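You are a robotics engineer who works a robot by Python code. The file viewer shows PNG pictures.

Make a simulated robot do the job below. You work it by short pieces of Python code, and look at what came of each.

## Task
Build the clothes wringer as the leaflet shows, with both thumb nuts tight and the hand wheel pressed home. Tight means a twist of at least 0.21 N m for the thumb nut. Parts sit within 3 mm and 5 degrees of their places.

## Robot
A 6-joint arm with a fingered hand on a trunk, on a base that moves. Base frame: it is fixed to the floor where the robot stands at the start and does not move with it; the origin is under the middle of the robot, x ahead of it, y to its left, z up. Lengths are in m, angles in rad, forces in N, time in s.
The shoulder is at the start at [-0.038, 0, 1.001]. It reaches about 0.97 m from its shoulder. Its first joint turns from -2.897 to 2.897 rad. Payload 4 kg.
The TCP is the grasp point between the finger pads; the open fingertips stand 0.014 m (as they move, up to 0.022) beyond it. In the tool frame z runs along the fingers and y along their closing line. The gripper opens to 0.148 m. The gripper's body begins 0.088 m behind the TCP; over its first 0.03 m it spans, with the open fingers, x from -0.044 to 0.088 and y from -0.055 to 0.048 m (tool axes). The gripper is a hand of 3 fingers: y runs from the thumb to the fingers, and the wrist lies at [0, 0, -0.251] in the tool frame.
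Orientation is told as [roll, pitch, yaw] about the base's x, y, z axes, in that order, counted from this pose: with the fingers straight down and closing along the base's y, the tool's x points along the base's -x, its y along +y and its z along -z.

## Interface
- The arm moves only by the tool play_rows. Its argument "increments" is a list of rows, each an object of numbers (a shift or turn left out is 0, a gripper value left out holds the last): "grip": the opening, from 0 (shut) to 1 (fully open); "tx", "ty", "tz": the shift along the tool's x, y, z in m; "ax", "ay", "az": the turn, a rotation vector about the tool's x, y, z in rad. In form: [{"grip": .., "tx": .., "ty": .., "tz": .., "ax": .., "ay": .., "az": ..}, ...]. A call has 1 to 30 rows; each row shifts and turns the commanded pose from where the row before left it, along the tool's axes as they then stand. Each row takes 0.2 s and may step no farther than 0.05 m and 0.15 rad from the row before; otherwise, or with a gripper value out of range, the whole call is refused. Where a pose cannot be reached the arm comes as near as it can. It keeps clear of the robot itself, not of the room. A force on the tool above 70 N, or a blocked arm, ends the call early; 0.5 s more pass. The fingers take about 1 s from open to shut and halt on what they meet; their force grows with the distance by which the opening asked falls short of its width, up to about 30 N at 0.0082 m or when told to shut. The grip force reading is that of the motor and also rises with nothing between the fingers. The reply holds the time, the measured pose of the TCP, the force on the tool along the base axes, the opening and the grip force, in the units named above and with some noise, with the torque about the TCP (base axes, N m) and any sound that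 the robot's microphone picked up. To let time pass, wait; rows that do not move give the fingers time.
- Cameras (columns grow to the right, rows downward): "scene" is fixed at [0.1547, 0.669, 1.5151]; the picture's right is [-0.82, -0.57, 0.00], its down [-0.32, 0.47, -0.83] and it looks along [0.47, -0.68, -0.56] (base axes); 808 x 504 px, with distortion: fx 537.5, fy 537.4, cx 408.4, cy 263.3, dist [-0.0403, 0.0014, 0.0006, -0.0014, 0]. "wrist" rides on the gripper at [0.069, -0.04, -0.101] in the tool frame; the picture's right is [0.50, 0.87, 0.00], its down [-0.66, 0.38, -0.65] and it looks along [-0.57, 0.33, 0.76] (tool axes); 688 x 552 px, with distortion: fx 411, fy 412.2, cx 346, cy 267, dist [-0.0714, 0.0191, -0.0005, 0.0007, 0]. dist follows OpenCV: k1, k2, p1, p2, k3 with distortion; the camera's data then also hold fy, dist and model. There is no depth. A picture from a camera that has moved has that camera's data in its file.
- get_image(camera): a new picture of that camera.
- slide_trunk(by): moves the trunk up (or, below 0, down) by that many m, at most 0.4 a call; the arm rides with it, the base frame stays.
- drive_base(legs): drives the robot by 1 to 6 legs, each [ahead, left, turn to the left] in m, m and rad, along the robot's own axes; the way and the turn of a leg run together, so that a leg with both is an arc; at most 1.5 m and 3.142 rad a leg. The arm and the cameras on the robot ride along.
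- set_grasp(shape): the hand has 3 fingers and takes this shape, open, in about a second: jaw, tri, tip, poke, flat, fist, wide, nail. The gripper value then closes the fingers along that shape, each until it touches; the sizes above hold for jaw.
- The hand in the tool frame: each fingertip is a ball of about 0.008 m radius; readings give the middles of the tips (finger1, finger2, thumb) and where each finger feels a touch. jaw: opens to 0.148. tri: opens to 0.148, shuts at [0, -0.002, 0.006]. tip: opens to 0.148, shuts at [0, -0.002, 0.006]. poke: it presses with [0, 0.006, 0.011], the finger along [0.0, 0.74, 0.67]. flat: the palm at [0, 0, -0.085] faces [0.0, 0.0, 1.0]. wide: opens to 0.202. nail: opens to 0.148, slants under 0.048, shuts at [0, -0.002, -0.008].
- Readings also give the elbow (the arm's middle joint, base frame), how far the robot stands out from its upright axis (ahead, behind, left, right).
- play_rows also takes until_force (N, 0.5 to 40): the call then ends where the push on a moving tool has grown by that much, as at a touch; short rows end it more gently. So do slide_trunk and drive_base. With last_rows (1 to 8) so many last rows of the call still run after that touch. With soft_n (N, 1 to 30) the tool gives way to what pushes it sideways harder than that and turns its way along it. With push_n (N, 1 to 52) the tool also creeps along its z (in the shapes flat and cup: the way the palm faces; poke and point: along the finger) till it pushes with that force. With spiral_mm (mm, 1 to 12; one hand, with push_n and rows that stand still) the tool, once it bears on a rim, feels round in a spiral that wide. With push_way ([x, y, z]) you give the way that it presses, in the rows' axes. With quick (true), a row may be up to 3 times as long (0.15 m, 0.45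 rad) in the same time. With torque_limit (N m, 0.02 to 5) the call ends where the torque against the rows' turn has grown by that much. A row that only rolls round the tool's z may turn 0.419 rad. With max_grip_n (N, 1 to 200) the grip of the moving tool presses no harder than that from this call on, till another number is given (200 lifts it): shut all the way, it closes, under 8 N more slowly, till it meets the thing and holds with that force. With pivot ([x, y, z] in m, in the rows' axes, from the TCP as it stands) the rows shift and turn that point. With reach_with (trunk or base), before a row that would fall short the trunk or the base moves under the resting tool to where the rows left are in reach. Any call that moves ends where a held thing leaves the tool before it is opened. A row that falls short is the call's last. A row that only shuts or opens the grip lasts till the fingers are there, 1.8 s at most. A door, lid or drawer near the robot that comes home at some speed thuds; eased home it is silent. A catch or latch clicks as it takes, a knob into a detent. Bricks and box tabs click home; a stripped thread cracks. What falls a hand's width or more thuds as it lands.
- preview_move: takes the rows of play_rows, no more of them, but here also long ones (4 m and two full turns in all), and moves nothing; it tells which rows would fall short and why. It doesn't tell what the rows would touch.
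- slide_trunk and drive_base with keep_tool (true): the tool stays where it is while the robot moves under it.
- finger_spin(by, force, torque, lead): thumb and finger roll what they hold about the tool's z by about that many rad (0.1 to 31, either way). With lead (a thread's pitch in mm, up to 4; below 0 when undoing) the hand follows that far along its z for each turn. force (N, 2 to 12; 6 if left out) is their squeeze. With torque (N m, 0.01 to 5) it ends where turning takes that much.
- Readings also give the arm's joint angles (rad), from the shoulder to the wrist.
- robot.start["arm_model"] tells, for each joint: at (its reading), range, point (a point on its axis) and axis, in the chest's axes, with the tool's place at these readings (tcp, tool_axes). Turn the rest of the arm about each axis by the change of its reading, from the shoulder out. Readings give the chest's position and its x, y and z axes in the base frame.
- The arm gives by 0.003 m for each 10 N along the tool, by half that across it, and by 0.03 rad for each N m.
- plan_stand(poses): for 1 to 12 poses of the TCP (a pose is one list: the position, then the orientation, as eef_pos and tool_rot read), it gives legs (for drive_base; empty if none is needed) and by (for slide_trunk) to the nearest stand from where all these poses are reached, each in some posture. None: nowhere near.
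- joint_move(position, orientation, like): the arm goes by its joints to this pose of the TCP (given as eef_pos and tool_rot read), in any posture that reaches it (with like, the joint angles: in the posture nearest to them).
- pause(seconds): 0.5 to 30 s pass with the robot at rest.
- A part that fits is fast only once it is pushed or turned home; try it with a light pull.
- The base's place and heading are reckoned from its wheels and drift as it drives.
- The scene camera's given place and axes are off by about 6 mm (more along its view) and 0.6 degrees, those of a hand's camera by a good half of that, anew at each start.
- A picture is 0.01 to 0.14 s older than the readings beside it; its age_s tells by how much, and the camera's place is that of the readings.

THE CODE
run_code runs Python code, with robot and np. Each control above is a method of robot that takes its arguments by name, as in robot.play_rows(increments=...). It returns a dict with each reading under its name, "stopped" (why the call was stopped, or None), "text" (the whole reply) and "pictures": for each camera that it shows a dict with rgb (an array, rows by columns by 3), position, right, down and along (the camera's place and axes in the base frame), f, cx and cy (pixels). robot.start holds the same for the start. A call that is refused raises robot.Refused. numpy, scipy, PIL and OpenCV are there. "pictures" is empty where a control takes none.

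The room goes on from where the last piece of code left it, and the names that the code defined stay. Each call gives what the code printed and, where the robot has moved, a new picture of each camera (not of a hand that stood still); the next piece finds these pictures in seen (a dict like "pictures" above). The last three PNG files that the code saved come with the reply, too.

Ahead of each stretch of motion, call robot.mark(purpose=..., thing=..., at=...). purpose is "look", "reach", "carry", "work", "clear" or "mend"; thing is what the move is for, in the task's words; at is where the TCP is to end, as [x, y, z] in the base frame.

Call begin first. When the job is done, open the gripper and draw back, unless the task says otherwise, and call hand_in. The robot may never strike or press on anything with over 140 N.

Request:
begin()

```text
The code runs in /workdir/runs/start0.
time: 0.0
eef_pos: [0.3178, -0.1362, 1.2252]
tool_rot: [0.0, 0.001, 0.0]
contact_force: [-0.6, 0.4, -0.5]
moment: [0.02, -0.01, -0.01]
opening: 0.1482
grasp_force: 0.1
shape: jaw
fingertips: [[0.071, 0.0414, 0.0061], [-0.0711, 0.0405, 0.0066], [0.0003, -0.0823, 0.0063]]
joint angles: [0.489, -0.154, 0.0, 1.354, 0.094, 1.763, -2.033]
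elbow: [0.0187, 0.0077, 1.3728]
trunk travel left (down, up): [-0.15, 0.167]
robot x, y, heading: [-0.0026, -0.0018, 0.003]
stands out: [0.401, 0.316, 0.352, 0.26]
chest position: [-0.0681, 0.0008, 1.0054]
chest axes: [[0.9806, 0.0, -0.196], [0.0, 1.0, 0.0], [0.196, 0.0, 0.9806]]
at 0 s; pictures: scene, wrist
```

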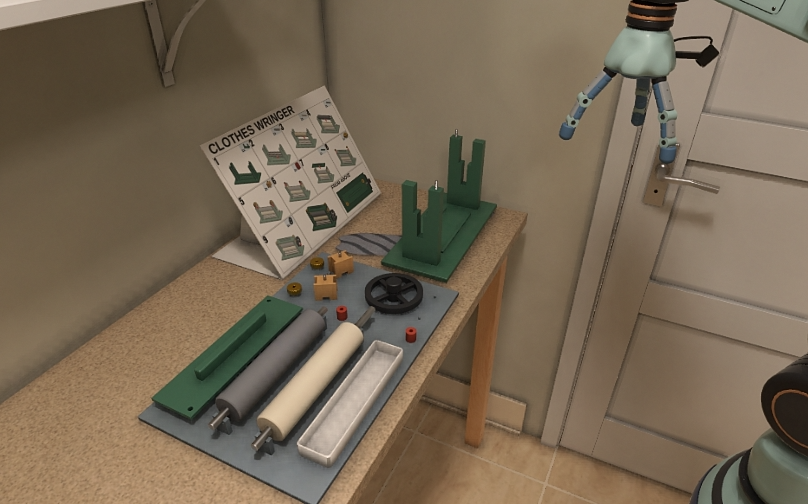

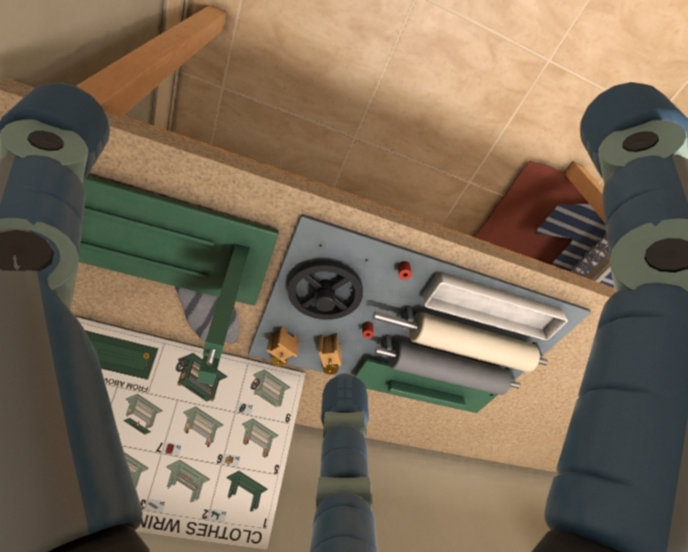

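```python
import cv2, numpy as np
from PIL import Image
print(robot.start.keys())
for k,v in robot.start.items():
    if k!='pictures': print(k, v)
P=robot.start['pictures']
for c in P:
    print(c, {k:(v if k!='rgb' else v.shape) for k,v in P[c].items()})
def crop(im,x0,y0,x1,y1,s,name,rot=False):
    a=im[y0:y1,x0:x1]
    a=cv2.resize(a,None,fx=s,fy=s,interpolation=cv2.INTER_CUBIC)
    if rot: a=a[::-1,::-1]
    Image.fromarray(np.ascontiguousarray(a)).save(name)
crop(P['scene']['rgb'],190,75,400,290,5,'a.png')
crop(P['wrist']['rgb'],60,300,320,552,4,'b.png',True)
crop(P['scene']['rgb'],130,220,480,504,3.5,'c.png')
```

```text
dict_keys(['stopped', 'text', 'time', 'eef_pos', 'tool_rot', 'contact_force', 'moment', 'opening', 'grasp_force', 'shape', 'fingertips', 'joint angles', 'elbow', 'trunk travel left (down, up)', 'robot x, y, heading', 'stands out', 'chest position', 'chest axes', 'pictures', 'arm_model'])
stopped None
text time: 0.0
eef_pos: [0.3178, -0.1362, 1.2252]
tool_rot: [0.0, 0.001, 0.0]
contact_force: [-0.6, 0.4, -0.5]
moment: [0.02, -0.01, -0.01]
opening: 0.1482
grasp_force: 0.1
shape: jaw
fingertips: [[0.071, 0.0414, 0.0061], [-0.0711, 0.0405, 0.0066], [0.0003, -0.0823, 0.0063]]
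joint angles: [0.489, -0.154, 0.0, 1.354, 0.094, 1.763, -2.033]
elbow: [0.0187, 0.0077, 1.3728]
trunk travel left (down, up): [-0.15, 0.167]
robot x, y, heading: [-0.0026, -0.0018, 0.003]
stands out: [0.401, 0.316, 0.352, 0.26]
chest position: [-0.0681, 0.0008, 1.0054]
chest axes: [[0.9806, 0.0, -0.196], [0.0, 1.0, 0.0], [0.196, 0.0, 0.9806]]
time 0.0
eef_pos [0.3178, -0.1362, 1.2252]
tool_rot [0.0, 0.001, 0.0]
contact_force [-0.6, 0.4, -0.5]
moment [0.02, -0.01, -0.01]
opening 0.1482
grasp_force 0.1
shape jaw
fingertips [[0.071, 0.0414, 0.0061], [-0.0711, 0.0405, 0.0066], [0.0003, -0.0823, 0.0063]]
joint angles [0.489, -0.154, 0.0, 1.354, 0.094, 1.763, -2.033]
elbow [0.0187, 0.0077, 1.3728]
trunk travel left (down, up) [-0.15, 0.167]
robot x, y, heading [-0.0026, -0.0018, 0.003]
stands out [0.401, 0.316, 0.352, 0.26]
chest position [-0.0681, 0.0008, 1.0054]
chest axes [[0.9806, 0.0, -0.196], [0.0, 1.0, 0.0], [0.196, 0.0, 0.9806]]
arm_model {'at': [0.48799, -0.15289, 0.0, 1.35507, 0.0939, 1.76366, -2.03278], 'range': [[-2.86234, 2.86234], [-1.46608, 2.05949], [0.0, 0.0], [0.03491, 2.56563], [-2.86234, 2.86234], [-2.00713, 2.00713], [-3.00197, 3.00197]], 'point': [[0.03, 0.0, -0.1675], [0.03, 0.0, 0.0], [0.0149, 0.008, 0.111], [0.0128, 0.0091, 0.3758], [0.0918, -0.0328, 0.4511], [0.2855, -0.1356, 0.5358], [0.2992, -0.1356, 0.4672]], 'axis': [[0.0, 0.0, -1.0], [0.4689, 0.8833, 0.0], [0.0, 0.0, 0.0], [0.4689, 0.8833, 0.0], [0.8239, -0.4374, 0.3604], [0.437, 0.8952, 0.0874], [0.1963, -0.0001, -0.9805]], 'slides': [False, False, False, False, False, False, False], 'tcp': [0.3347, -0.1356, 0.29], 'tool_axes': [[-0.9805, 0.0, -0.1963], [0.0, 1.0, -0.0001], [0.1963, -0.0001, -0.9805]]}
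scene {'position': array([0.1547, 0.669 , 1.5151]), 'right': array([-0.8243, -0.5661,  0.    ]), 'down': array([-0.3197,  0.4656, -0.8252]), 'along': array([ 0.4672, -0.6803, -0.5648]), 'f': 537.5, 'cx': 408.4, 'cy': 263.3, 'fy': 537.4, 'dist': array([-0.0403,  0.0014,  0.0006, -0.0014,  0.    ]), 'model': 'radial', 'age_s': 0.051, 'rgb': (504, 808, 3)}
wrist {'position': array([ 0.2488, -0.1758,  1.3261]), 'right': array([-5.007e-01,  8.656e-01, -1.000e-04]), 'down': array([0.6541, 0.3785, 0.6549]), 'along': array([ 0.5669,  0.3279, -0.7557]), 'f': 411.0, 'cx': 346.0, 'cy': 267.0, 'fy': 412.2, 'dist': array([-0.0714,  0.0191, -0.0005,  0.0007,  0.    ]), 'model': 'radial', 'age_s': 0.037, 'rgb': (552, 688, 3)}
at 0 s; pictures: a.png, b.png, c.png
```

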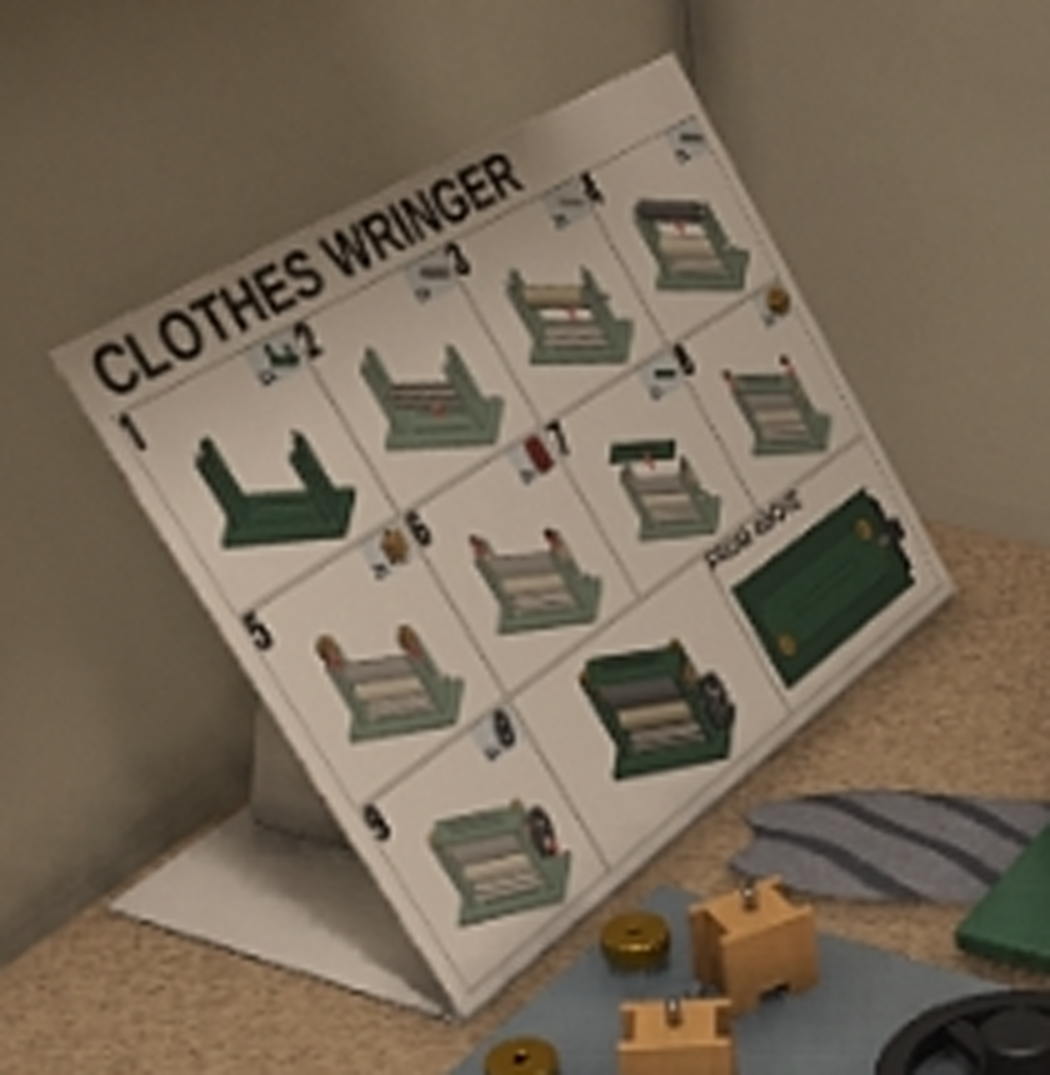

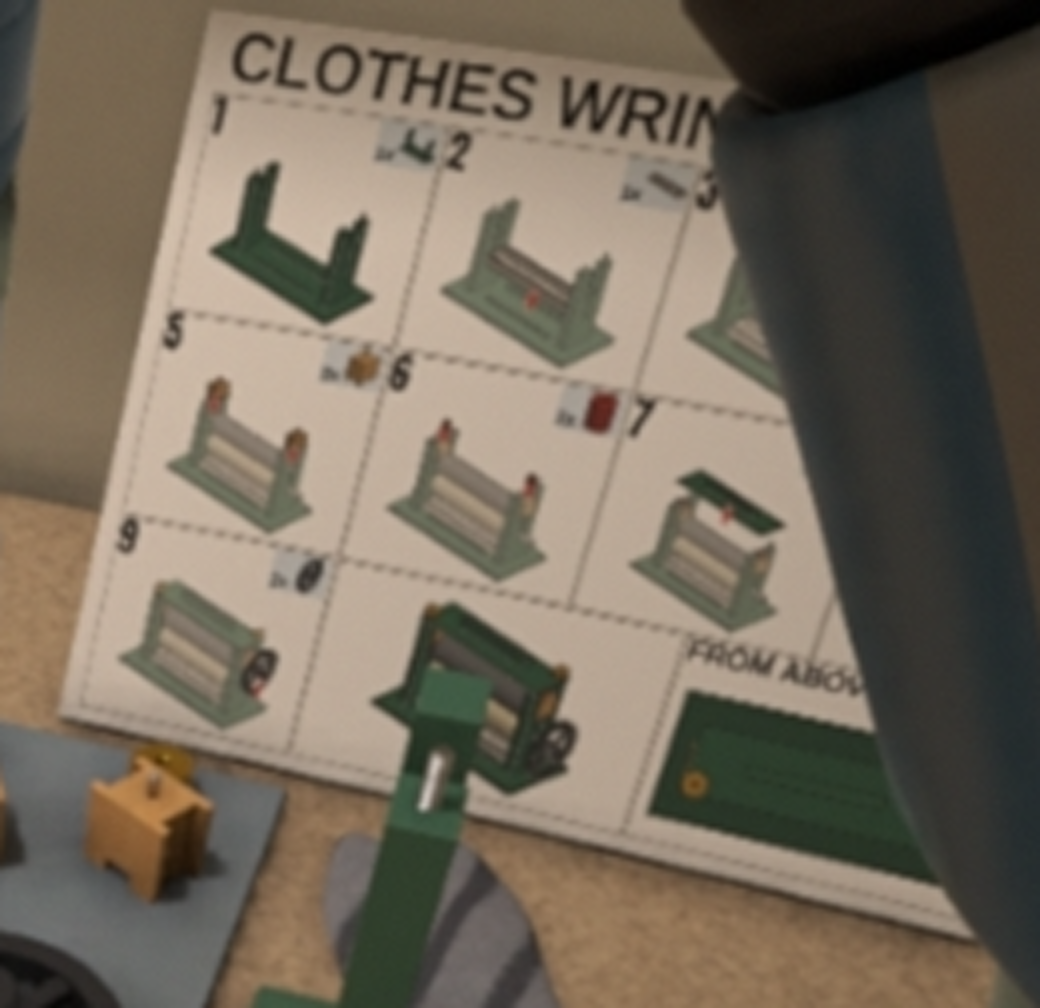

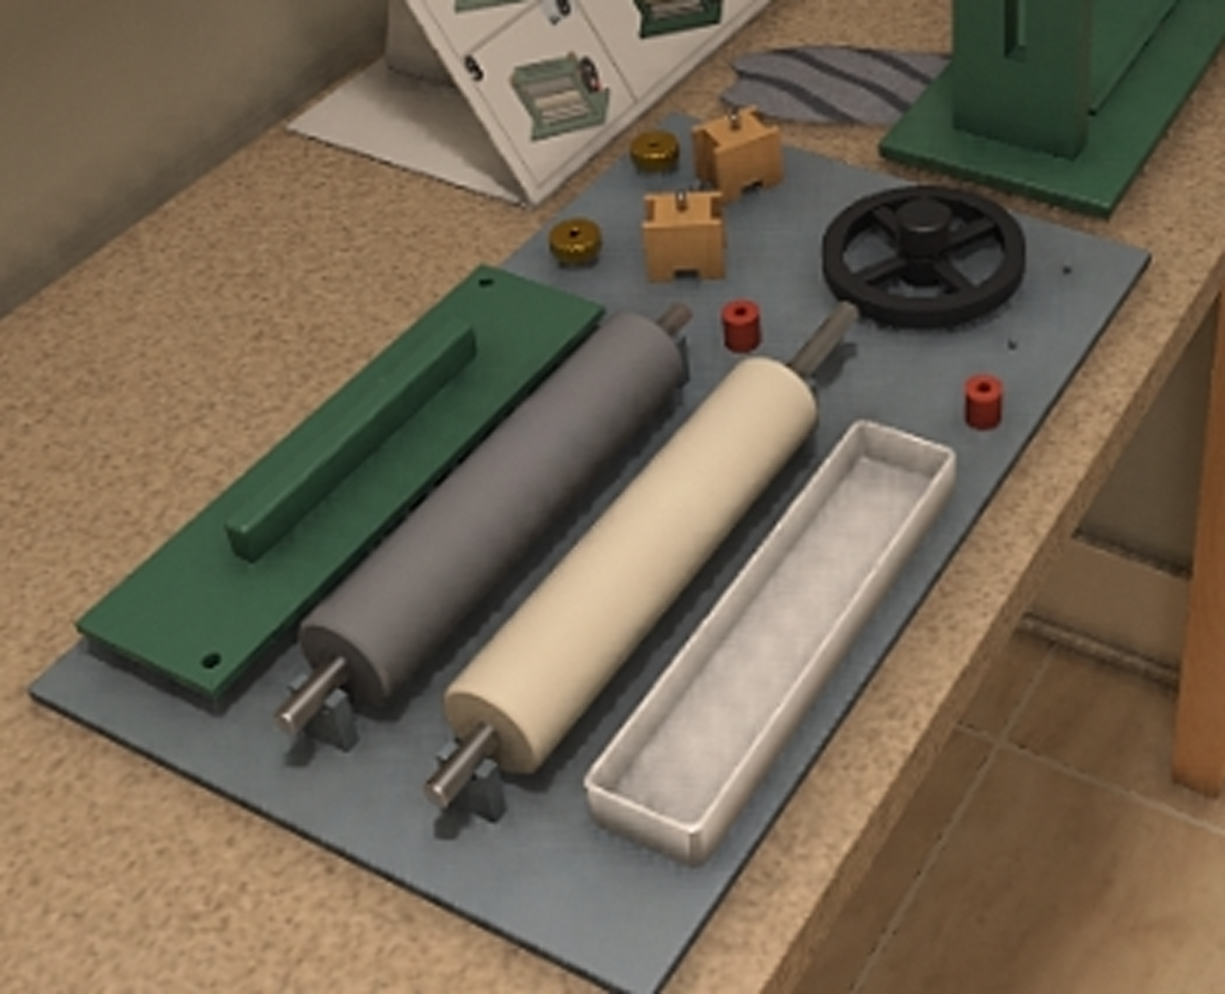

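```python
from scipy.spatial.transform import Rotation as Rot
from scipy.optimize import least_squares
np.set_printoptions(precision=4,suppress=True,linewidth=150)
def grab(cam,n=6):
    ims=[];d=None
    for i in range(n):
        r=robot.get_image(camera=cam)
        d=dict(r['pictures'][cam]); ims.append(d['rgb'].astype(np.float32))
    d['rgb']=np.clip(np.mean(ims,0)+.5,0,255).astype(np.uint8)
    return d
def Kof(c): return np.array([[c['f'],0,c['cx']],[0,c['fy'],c['cy']],[0,0,1.]])
def Rof(c):
    R=np.array([c['right'],c['down'],c['along']],float)
    u,s,vt=np.linalg.svd(R); return u@vt
def ray(c,uv):
    p=cv2.undistortPointsIter(np.array([[uv]],float),Kof(c),np.array(c['dist'],float),None,None,(3,50,1e-10))[0,0]
    d=Rof(c).T@np.array([p[0],p[1],1.]); return np.array(c['position'],float),d/np.linalg.norm(d)
def proj(c,X):
    X=np.atleast_2d(np.array(X,float)); Y=(X-c['position'])@Rof(c).T
    return cv2.projectPoints(Y,np.zeros(3),np.zeros(3),Kof(c),np.array(c['dist'],float))[0][:,0]
def onz(c,uv,z):
    o,d=ray(c,uv); return o+d*(z-o[2])/d[2]
def onpl(c,uv,p,n):
    o,d=ray(c,uv); return o+d*np.dot(np.array(p)-o,n)/np.dot(d,n)
def tri(obs):
    A=np.zeros((3,3));b=np.zeros(3)
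    for c,uv in obs:
        o,d=ray(c,uv);M=np.eye(3)-np.outer(d,d);A+=M;b+=M@o
    X=np.linalg.solve(A,b)
    return X,[np.round(proj(c,X)[0]-uv,1) for c,uv in obs]
def zoom(c,x0,y0,x1,y1,s,name,pts=None,lines=None,gam=1.0,step=None):
    im=c['rgb'] if isinstance(c,dict) else c
    a=cv2.resize(im[y0:y1,x0:x1],None,fx=s,fy=s,interpolation=cv2.INTER_CUBIC)
    if gam!=1: a=(255*(a/255.)**gam).astype(np.uint8)
    a=np.ascontiguousarray(a)
    f=lambda u,v:(int(round((u-x0+.5)*s-.5)),int(round((v-y0+.5)*s-.5)))
    if step is None: step=10 if s>=5 else (20 if s>=2.5 else 50)
    for u in range((x0//step+1)*step,x1,step):
        p=f(u,y0);cv2.line(a,(p[0],0),(p[0],8),(255,255,0),1);cv2.putText(a,str(u),(p[0]-12,20),0,0.38,(255,255,0),1)
    for v in range((y0//step+1)*step,y1,step):
        p=f(x0,v);cv2.line(a,(0,p[1]),(8,p[1]),(255,255,0),1);cv2.putText(a,str(v),(10,p[1]+4),0,0.38,(255,255,0),1)
    if pts is not None:
        for uv in pts: cv2.drawMarker(a,f(*uv),(0,255,255),cv2.MARKER_CROSS,9,1)
    if lines is not None:
        for L in lines:
            for p,q in zip(L[:-1],L[1:]): cv2.line(a,f(*p),f(*q),(255,0,255),1,cv2.LINE_AA)
    Image.fromarray(a).save(name)
S0=grab('scene',10);W0=grab('wrist',10)
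zoom(S0,370,115,510,290,6,'a.png',gam=.7)
zoom(W0,60,160,300,400,4.5,'b.png',gam=.7)
zoom(W0,240,200,600,430,3.5,'c.png',gam=.8)
```

```text
at 0 s; pictures: a.png, b.png, c.png
```

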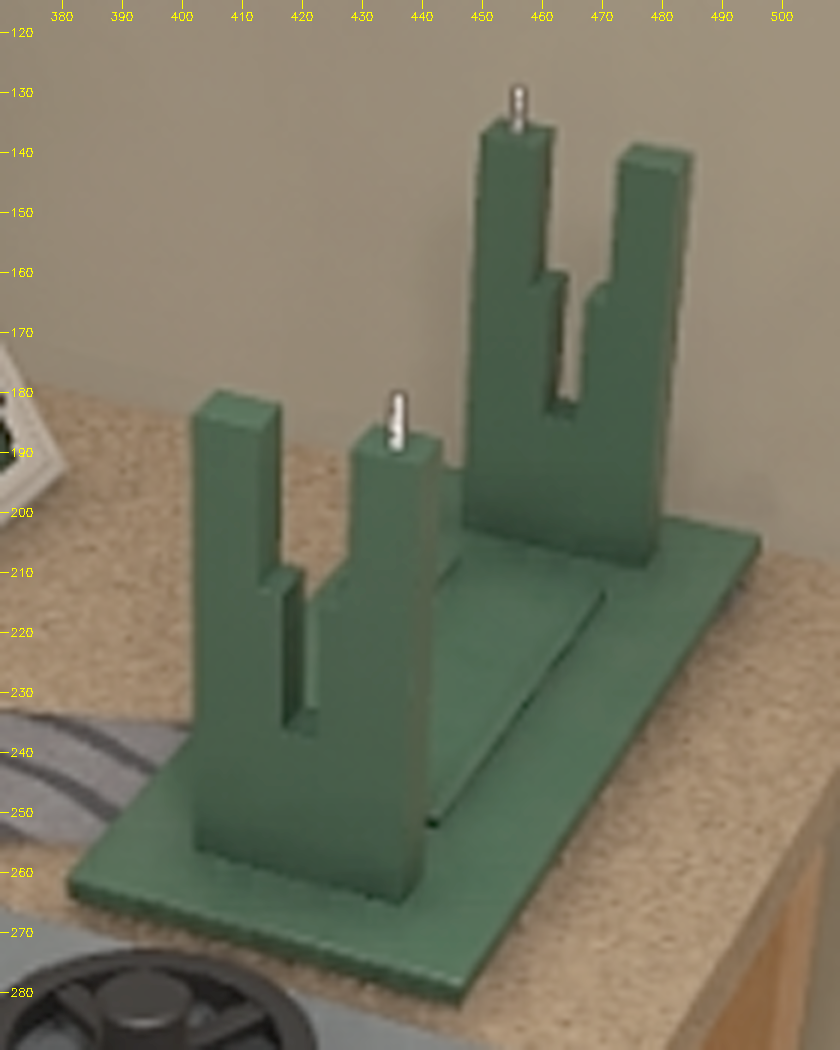

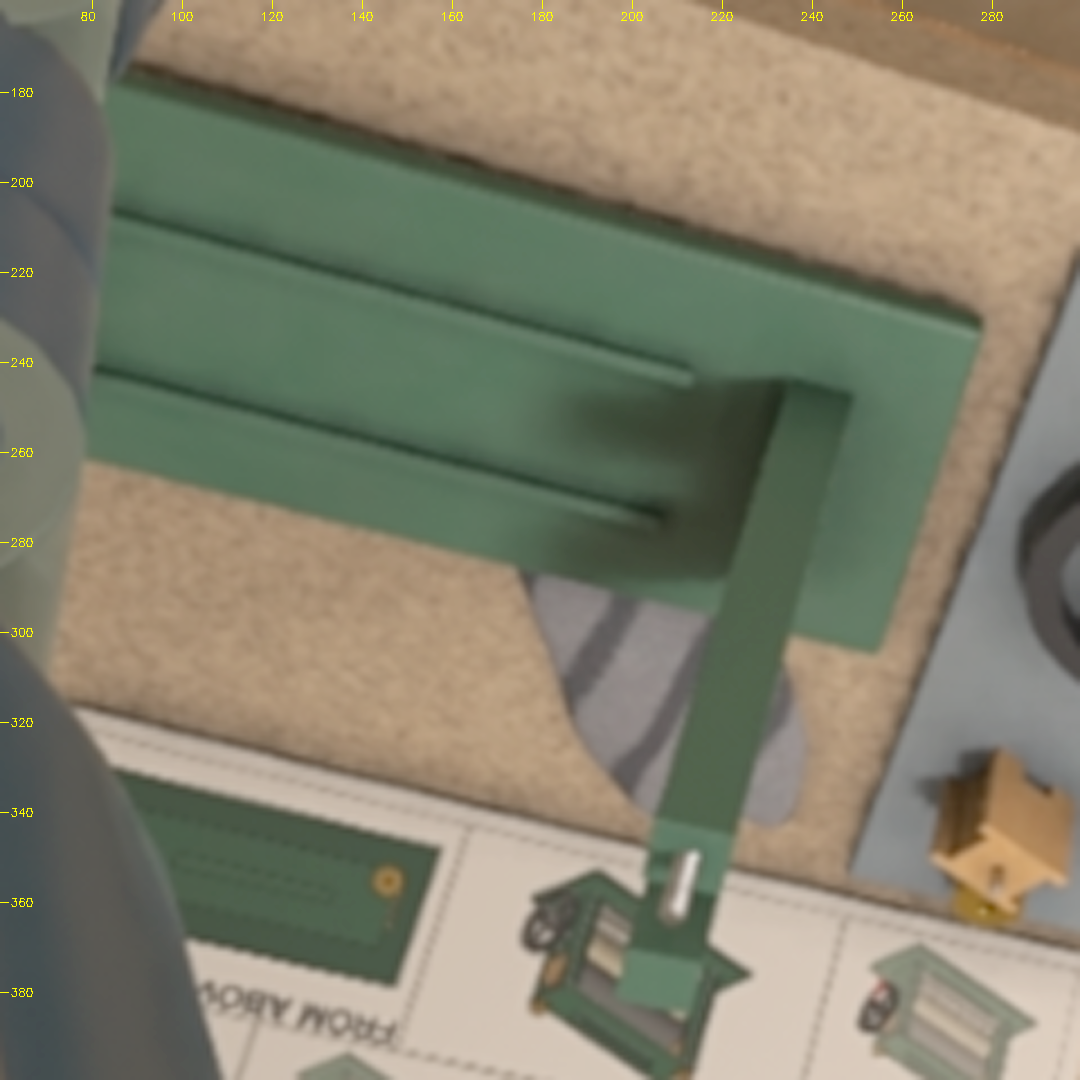

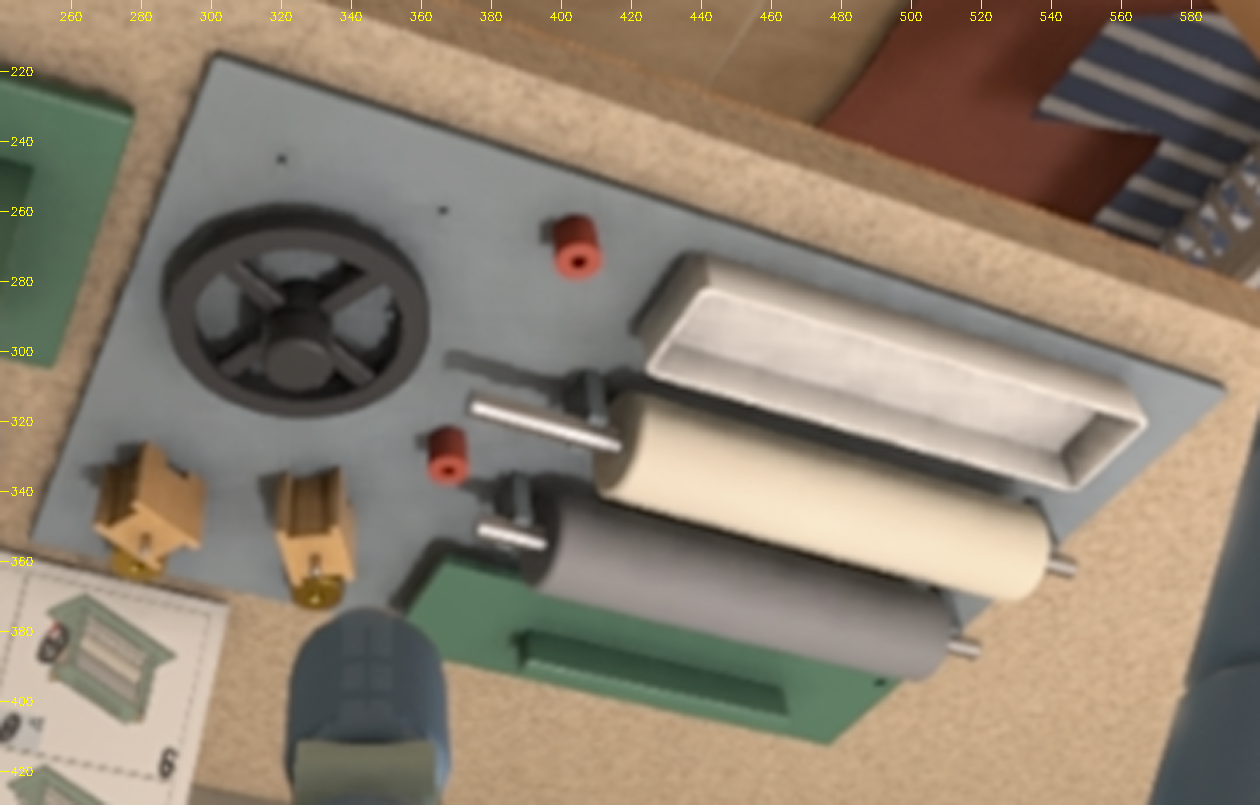

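```python
zoom(S0,275,240,465,360,6.5,'a.png',gam=.7)
zoom(S0,135,290,415,504,4.5,'b.png',gam=.8)
# rectify the leaflet
src=np.float32([[199.7,145.0],[323.8,85.3],[381,192.5],[281,278]])
dst=np.float32([[0,0],[1300,0],[1300,1000],[0,1000]])
H=cv2.getPerspectiveTransform(src,dst)
a=cv2.warpPerspective(S0['rgb'],H,(1300,1000),flags=cv2.INTER_CUBIC)
Image.fromarray((255*(a/255.)**.7).astype(np.uint8)).save('c.png')
```

```text
at 0 s; pictures: a.png, b.png, c.png
```

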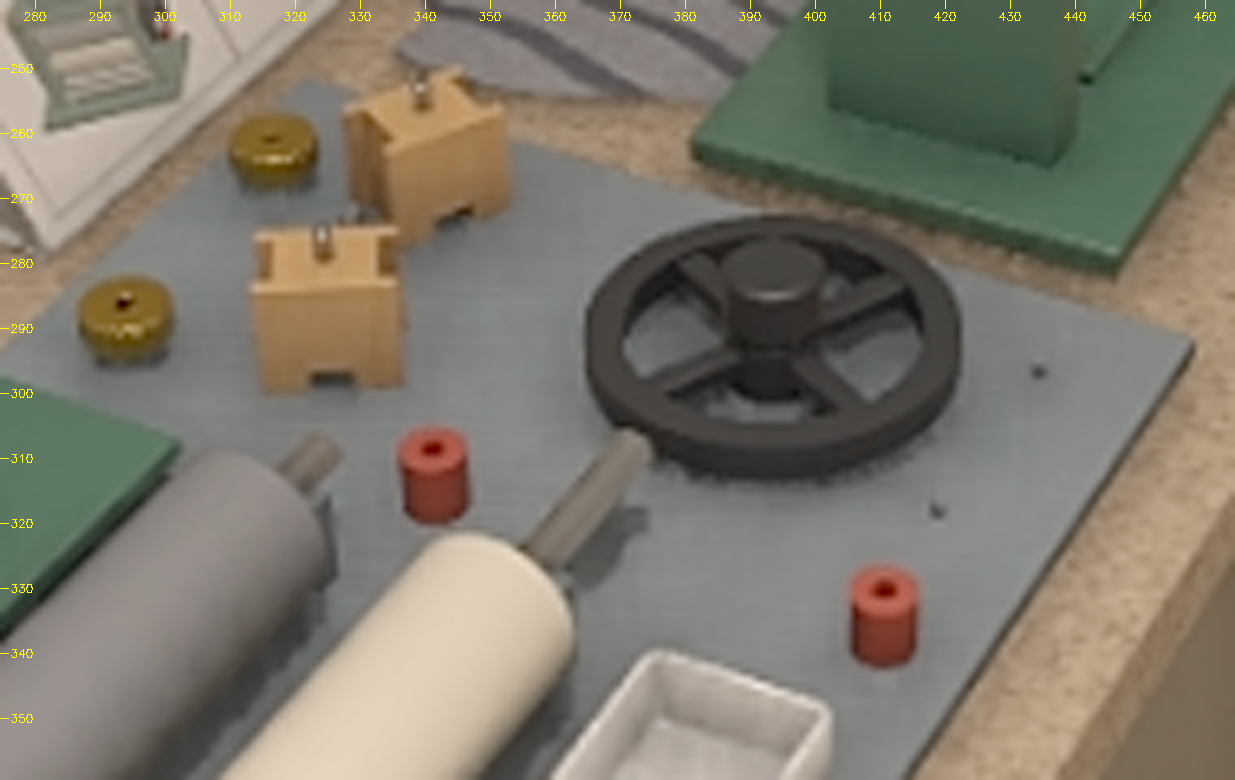

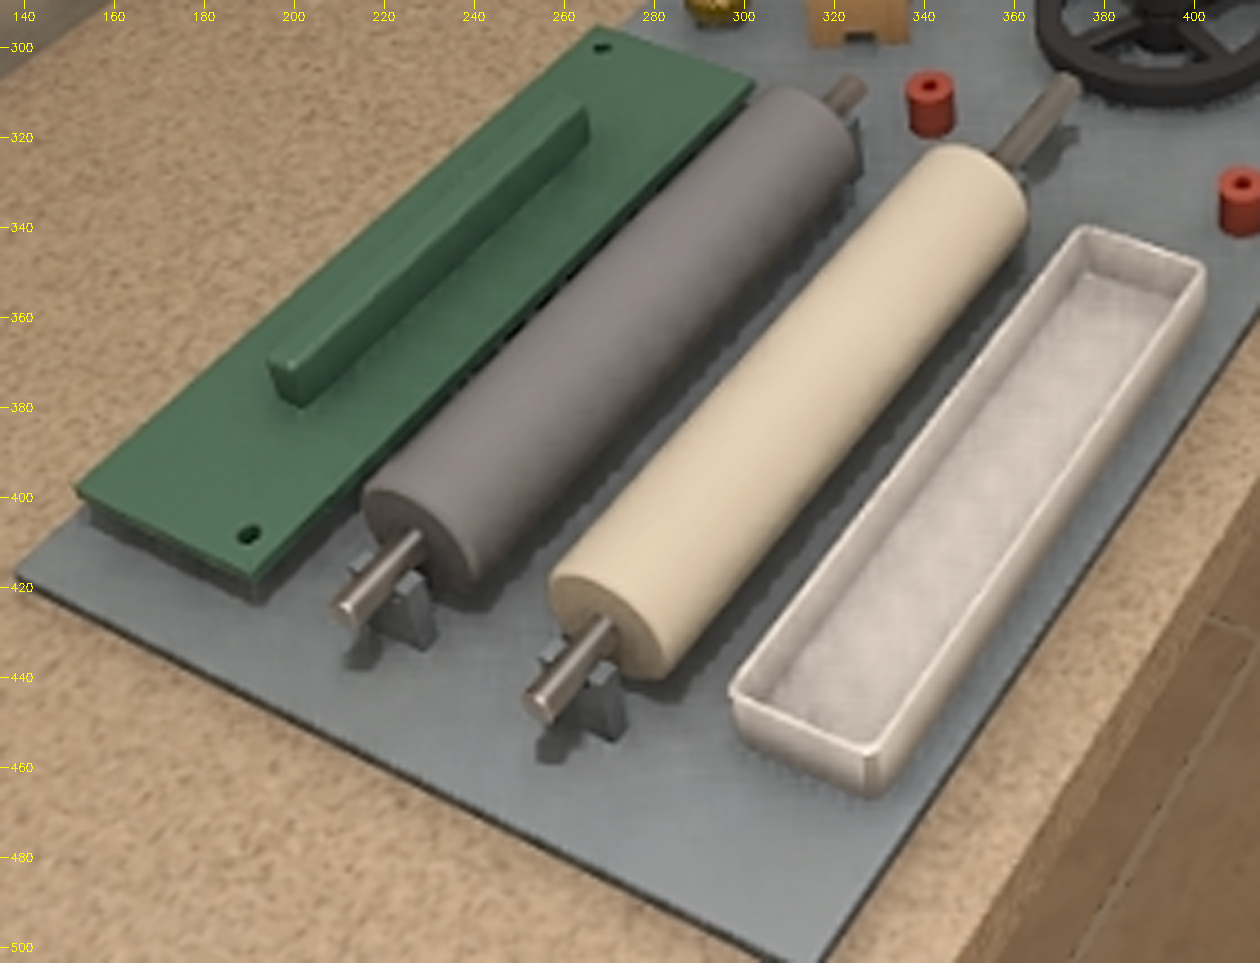

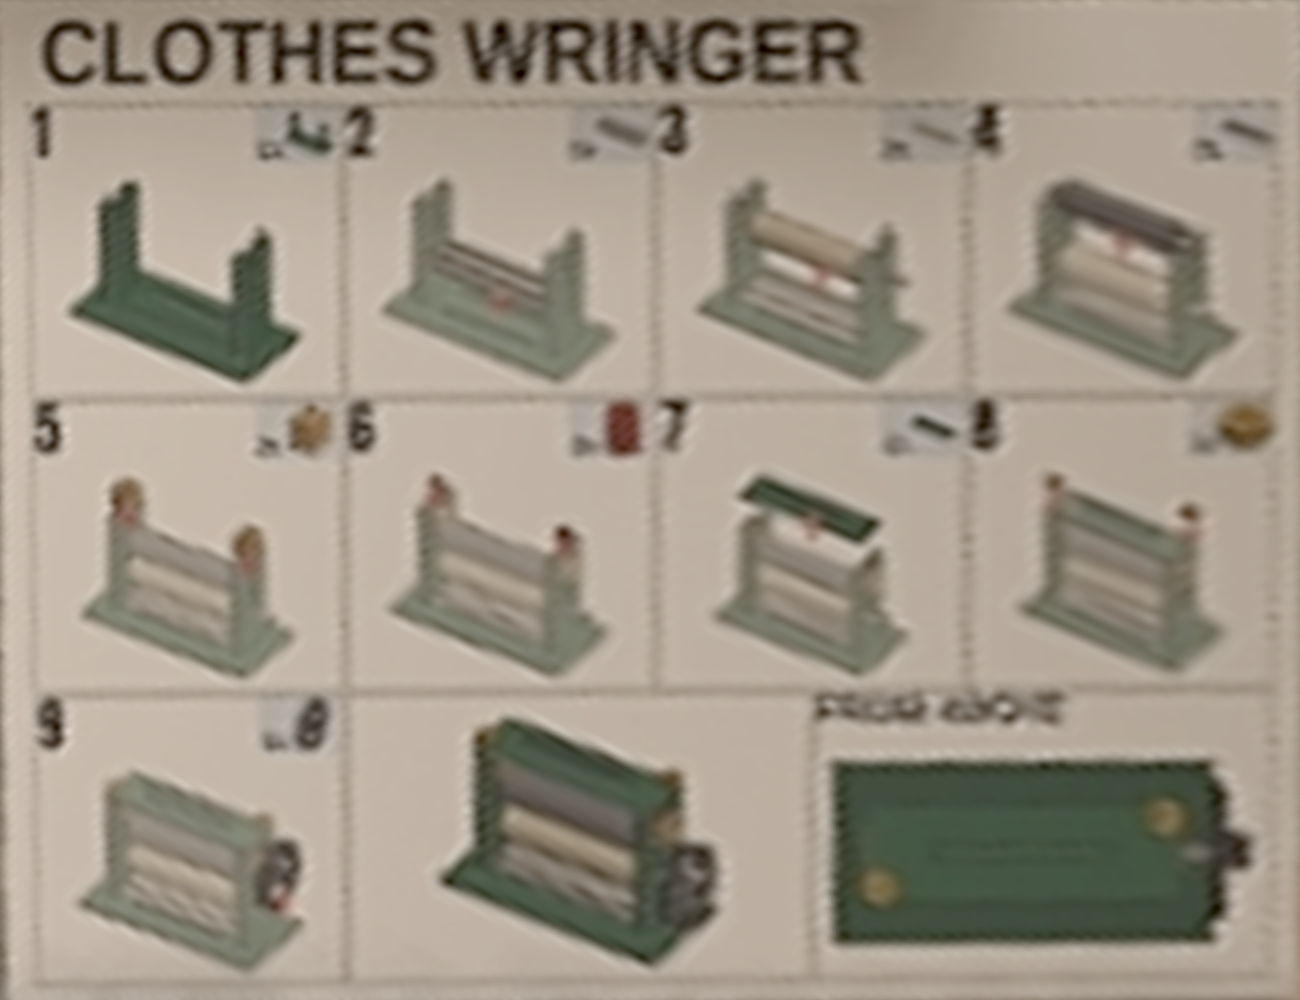

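```python
def Z(x0,y0,s): return lambda px,py: np.array([x0+(px+.5)/s-.5,y0+(py+.5)/s-.5])
sa=Z(275,240,6.5); sb=Z(135,290,4.5); sf=Z(370,115,6); wc=Z(240,200,3.5); wb=Z(60,160,4.5)
M0={'dot1':(sa(1038,372),wc(281,159)),'dot2':(sa(938,511),wc(443,210)),'matc':(sa(1194,341),wc(216,56)),
'red1':(sa(884,590),wc(578,261)),'red2':(sa(433,448),wc(448,470)),'hub':(sa(773,267),wc(298,364)),
'nut1':(sa(125,302),wc(316,592)),'baseNL':(sa(1115,258),wb(981,330)),'baseFL':(sa(693,141),wb(878,652)),
'studL':(sf(399,394),wb(675,912)),'studLb':(sf(397,447),wb(690,855)),
'upLfoot':(sf(404,903),wb(852,396)),'railN':(sf(434,820),wb(692,380)),
'plHoleL':(sb(248,534),wc(880,682)),'plFL':(sb(77,490),wc(828,744)),
'grayL':(sb(343,612),wc(978,651)),'creamL':(sb(537,708),wc(1074,570)),
'grayR':(sb(853,87),wc(480,528)),'creamR':(sb(1068,85),wc(472,406)),
'trayNL':(sb(872,757),wc(1146,420)),'trayFL':(sb(732,692),wc(1074,489)),'trayFR':(sb(1083,228),wc(648,371)),'trayNR':(sb(1203,265),wc(707,288)),
'pinA':(sa(322,232),wc(315,572)),'pinB':(sa(420,85),wc(145,550))}
for k,(a,b) in M0.items(): print(k,*tri([(S0,a),(W0,b)]))
```

```text
dot1 [ 0.5731 -0.0317  0.8768] [array([1.1, 1.2]), array([-1.,  2.])]
dot2 [0.5627 0.0377 0.8769] [array([1. , 1.1]), array([-0.9,  1.8])]
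matc [ 0.5444 -0.0747  0.8735] [array([1.2, 1.2]), array([-1.1,  2.2])]
red1 [0.5453 0.0905 0.895 ] [array([1. , 1.1]), array([-0.8,  1.6])]
red2 [0.6818 0.1139 0.8956] [array([0.9, 1.3]), array([-0.7,  1.6])]
hub [0.6376 0.012  0.9145] [array([1. , 1.4]), array([-1. ,  2.1])]
nut1 [0.8044 0.1102 0.8909] [array([1. , 1.7]), array([-0.9,  2. ])]
baseNL [ 0.5826 -0.0915  0.8784] [array([1.1, 1.3]), array([-1.1,  2.2])]
baseFL [ 0.7271 -0.0669  0.8799] [array([0.8, 1.3]), array([-0.9,  1.9])]
studL [ 0.6329 -0.1221  1.0697] [array([0.7, 1.7]), array([-1.5,  3. ])]
studLb [ 0.6335 -0.1223  1.0518] [array([0.6, 1.3]), array([-1.1,  2.2])]
upLfoot [ 0.6208 -0.1169  0.8838] [array([0.9, 1.1]), array([-0.9,  1.9])]
railN [ 0.6365 -0.162   0.8876] [array([0.9, 1.2]), array([-1. ,  2.1])]
plHoleL [0.7152 0.4174 0.8962] [array([0.8, 1.1]), array([-0.4,  1. ])]
plFL [0.7795 0.4381 0.8955] [array([0.5, 0.8]), array([-0.2,  0.6])]
grayL [0.654  0.425  0.9088] [array([0.8, 1. ]), array([-0.4,  0.9])]
creamL [0.5789 0.4145 0.9084] [array([0.6, 0.7]), array([-0.3,  0.7])]
grayR [0.6976 0.1415 0.9068] [array([0.6, 0.9]), array([-0.5,  1.1])]
creamR [0.6281 0.0923 0.9069] [array([0.7, 0.9]), array([-0.5,  1.2])]
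trayNL [0.4901 0.3664 0.9003] [array([0.7, 0.7]), array([-0.4,  0.7])]
trayFL [0.5397 0.3738 0.9015] [array([0.6, 0.7]), array([-0.3,  0.6])]
trayFR [0.5771 0.1496 0.9008] [array([0.7, 0.8]), array([-0.5,  1.1])]
trayNR [0.5275 0.1412 0.901 ] [array([1.2, 1.3]), array([-0.9,  1.9])]
pinA [0.7492 0.0811 0.9226] [array([0.8, 1.4]), array([-0.8,  1.7])]
pinB [0.7764 0.0056 0.9218] [array([0.9, 1.6]), array([-1. ,  2.1])]
at 0 s; pictures: none, as the robot has not moved
```

```python
print('baseNR',onz(S0,sf(761,537),0.879))
print('upRfoot near',onz(S0,sf(645,567),0.881),'far',onz(S0,sf(463,526),0.881))
print('upLfoot near',onz(S0,sf(404,903),0.881),'far',onz(S0,sf(195,848),0.881))
print('studR top',onz(S0,sf(519,88),1.0697),'studR b',onz(S0,sf(519,130),1.0518))
print('table corner',onz(S0,(527,213),0.87), 'edge',onz(S0,(420,390),0.87),onz(S0,(343,500),.87))
print('wall floor',onz(S0,(545,443),0),onz(S0,(690,487),0),onz(S0,(425,402),0),onz(S0,(524,432),0))
print('table back',onz(S0,(0,405),0.87),onz(S0,(200,262),0.87),onz(S0,(385,181),.87),onz(S0,(430,192),.87))
print('leg',onz(S0,(473,445),0))
print('leaflet',onz(S0,(281,278),0.87),onz(S0,(381,193),.87))
zoom(S0,380,60,808,504,2.5,'a.png',gam=.7)
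zoom(S0,540,0,740,180,6,'b.png',gam=.7)
```

```text
baseNR [ 0.6478 -0.4385  0.879 ]
upRfoot near [ 0.6736 -0.3845  0.881 ] far [ 0.7534 -0.3727  0.881 ]
upLfoot near [ 0.6266 -0.1229  0.881 ] far [ 0.7061 -0.1101  0.881 ]
studR top [ 0.7438 -0.3845  1.0697] studR b [ 0.7442 -0.3869  1.0518]
table corner [ 0.5713 -0.4554  0.87  ] edge [0.4721 0.1743 0.87  ] [0.45   0.3887 0.87  ]
wall floor [ 0.4212 -0.5329  0.    ] [-0.0266 -0.632   0.    ] [ 0.8533 -0.455   0.    ] [ 0.4992 -0.5349  0.    ]
table back [0.992  0.5753 0.87  ] [1.0593 0.1405 0.87  ] [ 0.9674 -0.4011  0.87  ] [ 0.83  -0.415  0.87 ]
leg [ 0.6186 -0.3896  0.    ]
leaflet [0.873  0.0834 0.87  ] [ 0.933  -0.3371  0.87  ]
at 0 s; pictures: a.png, b.png
```

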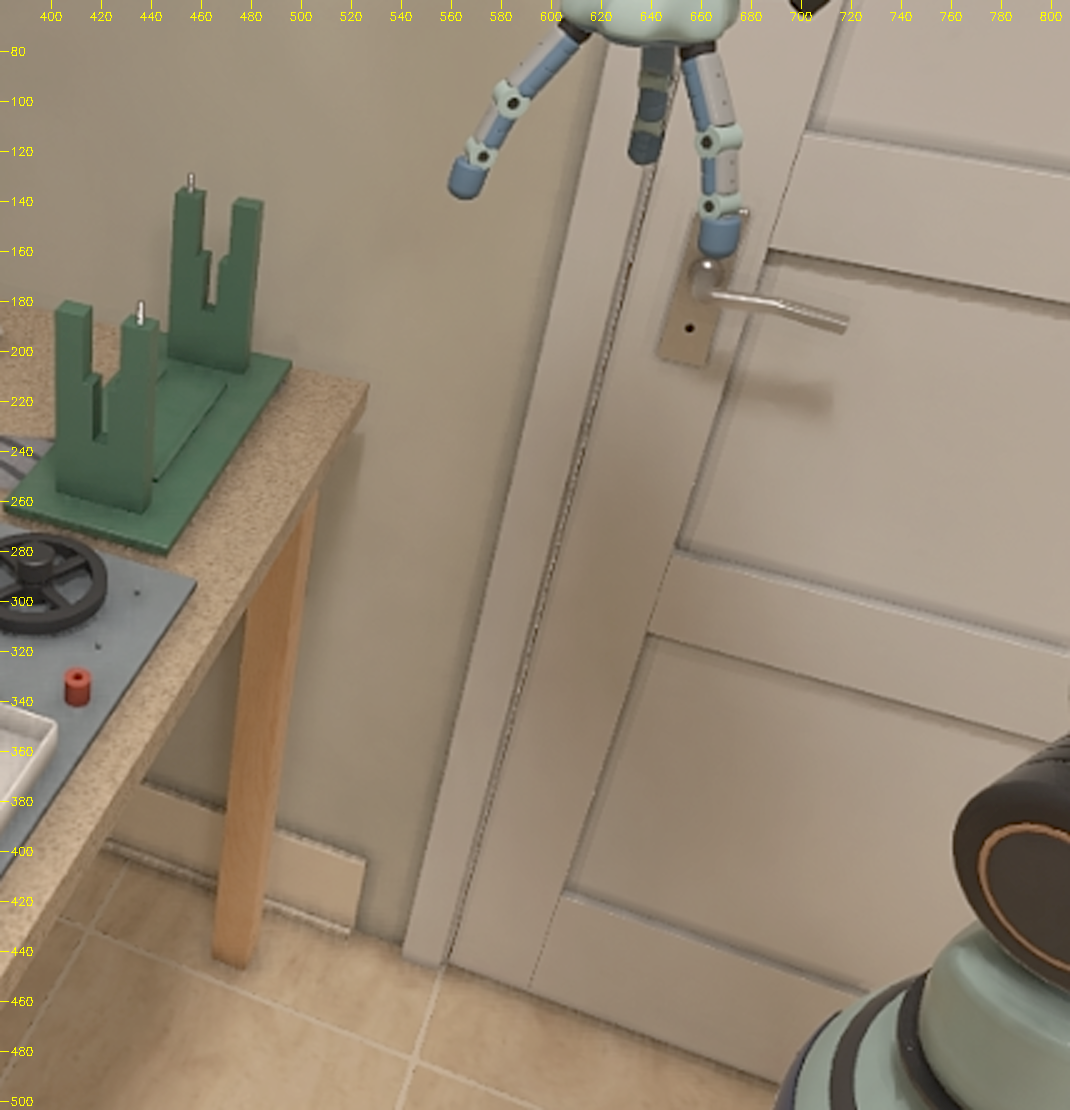

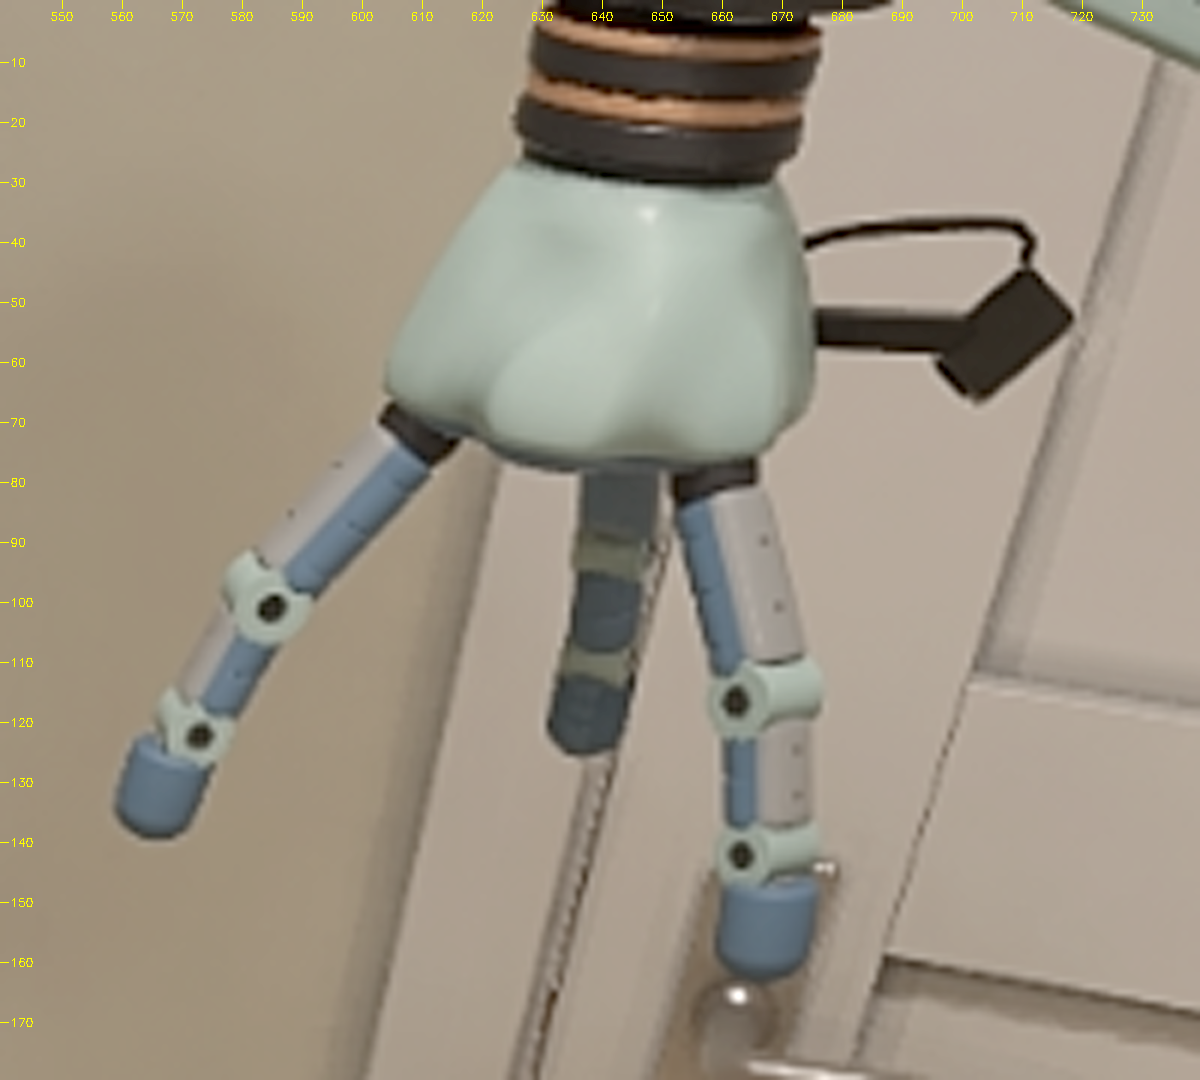

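```python
import time
y=-1.40
poses=[[0.5335,0.258,0.895,0,0,y],[0.77,0.285,0.915,0,0,y],[0.804,0.11,0.885,0,0,y],[0.826,0.02,0.885,0,0,y],[0.744,-0.385,1.12,0,0,y],[0.633,-0.122,1.12,0,0,y],[0.68,-0.25,0.89,0,0,y],[0.68,-0.25,1.15,0,0,y],[0.77,0.285,1.12,0,0,y]]
r=robot.plan_stand(poses=poses); print(r['text'])
print([m for m in dir(robot) if not m.startswith('_')])
```

```text
legs: [[0.375, 0.0, 0.0]]
by: 0.1
['Refused', 'start']
at 0 s; pictures: scene, wrist
```

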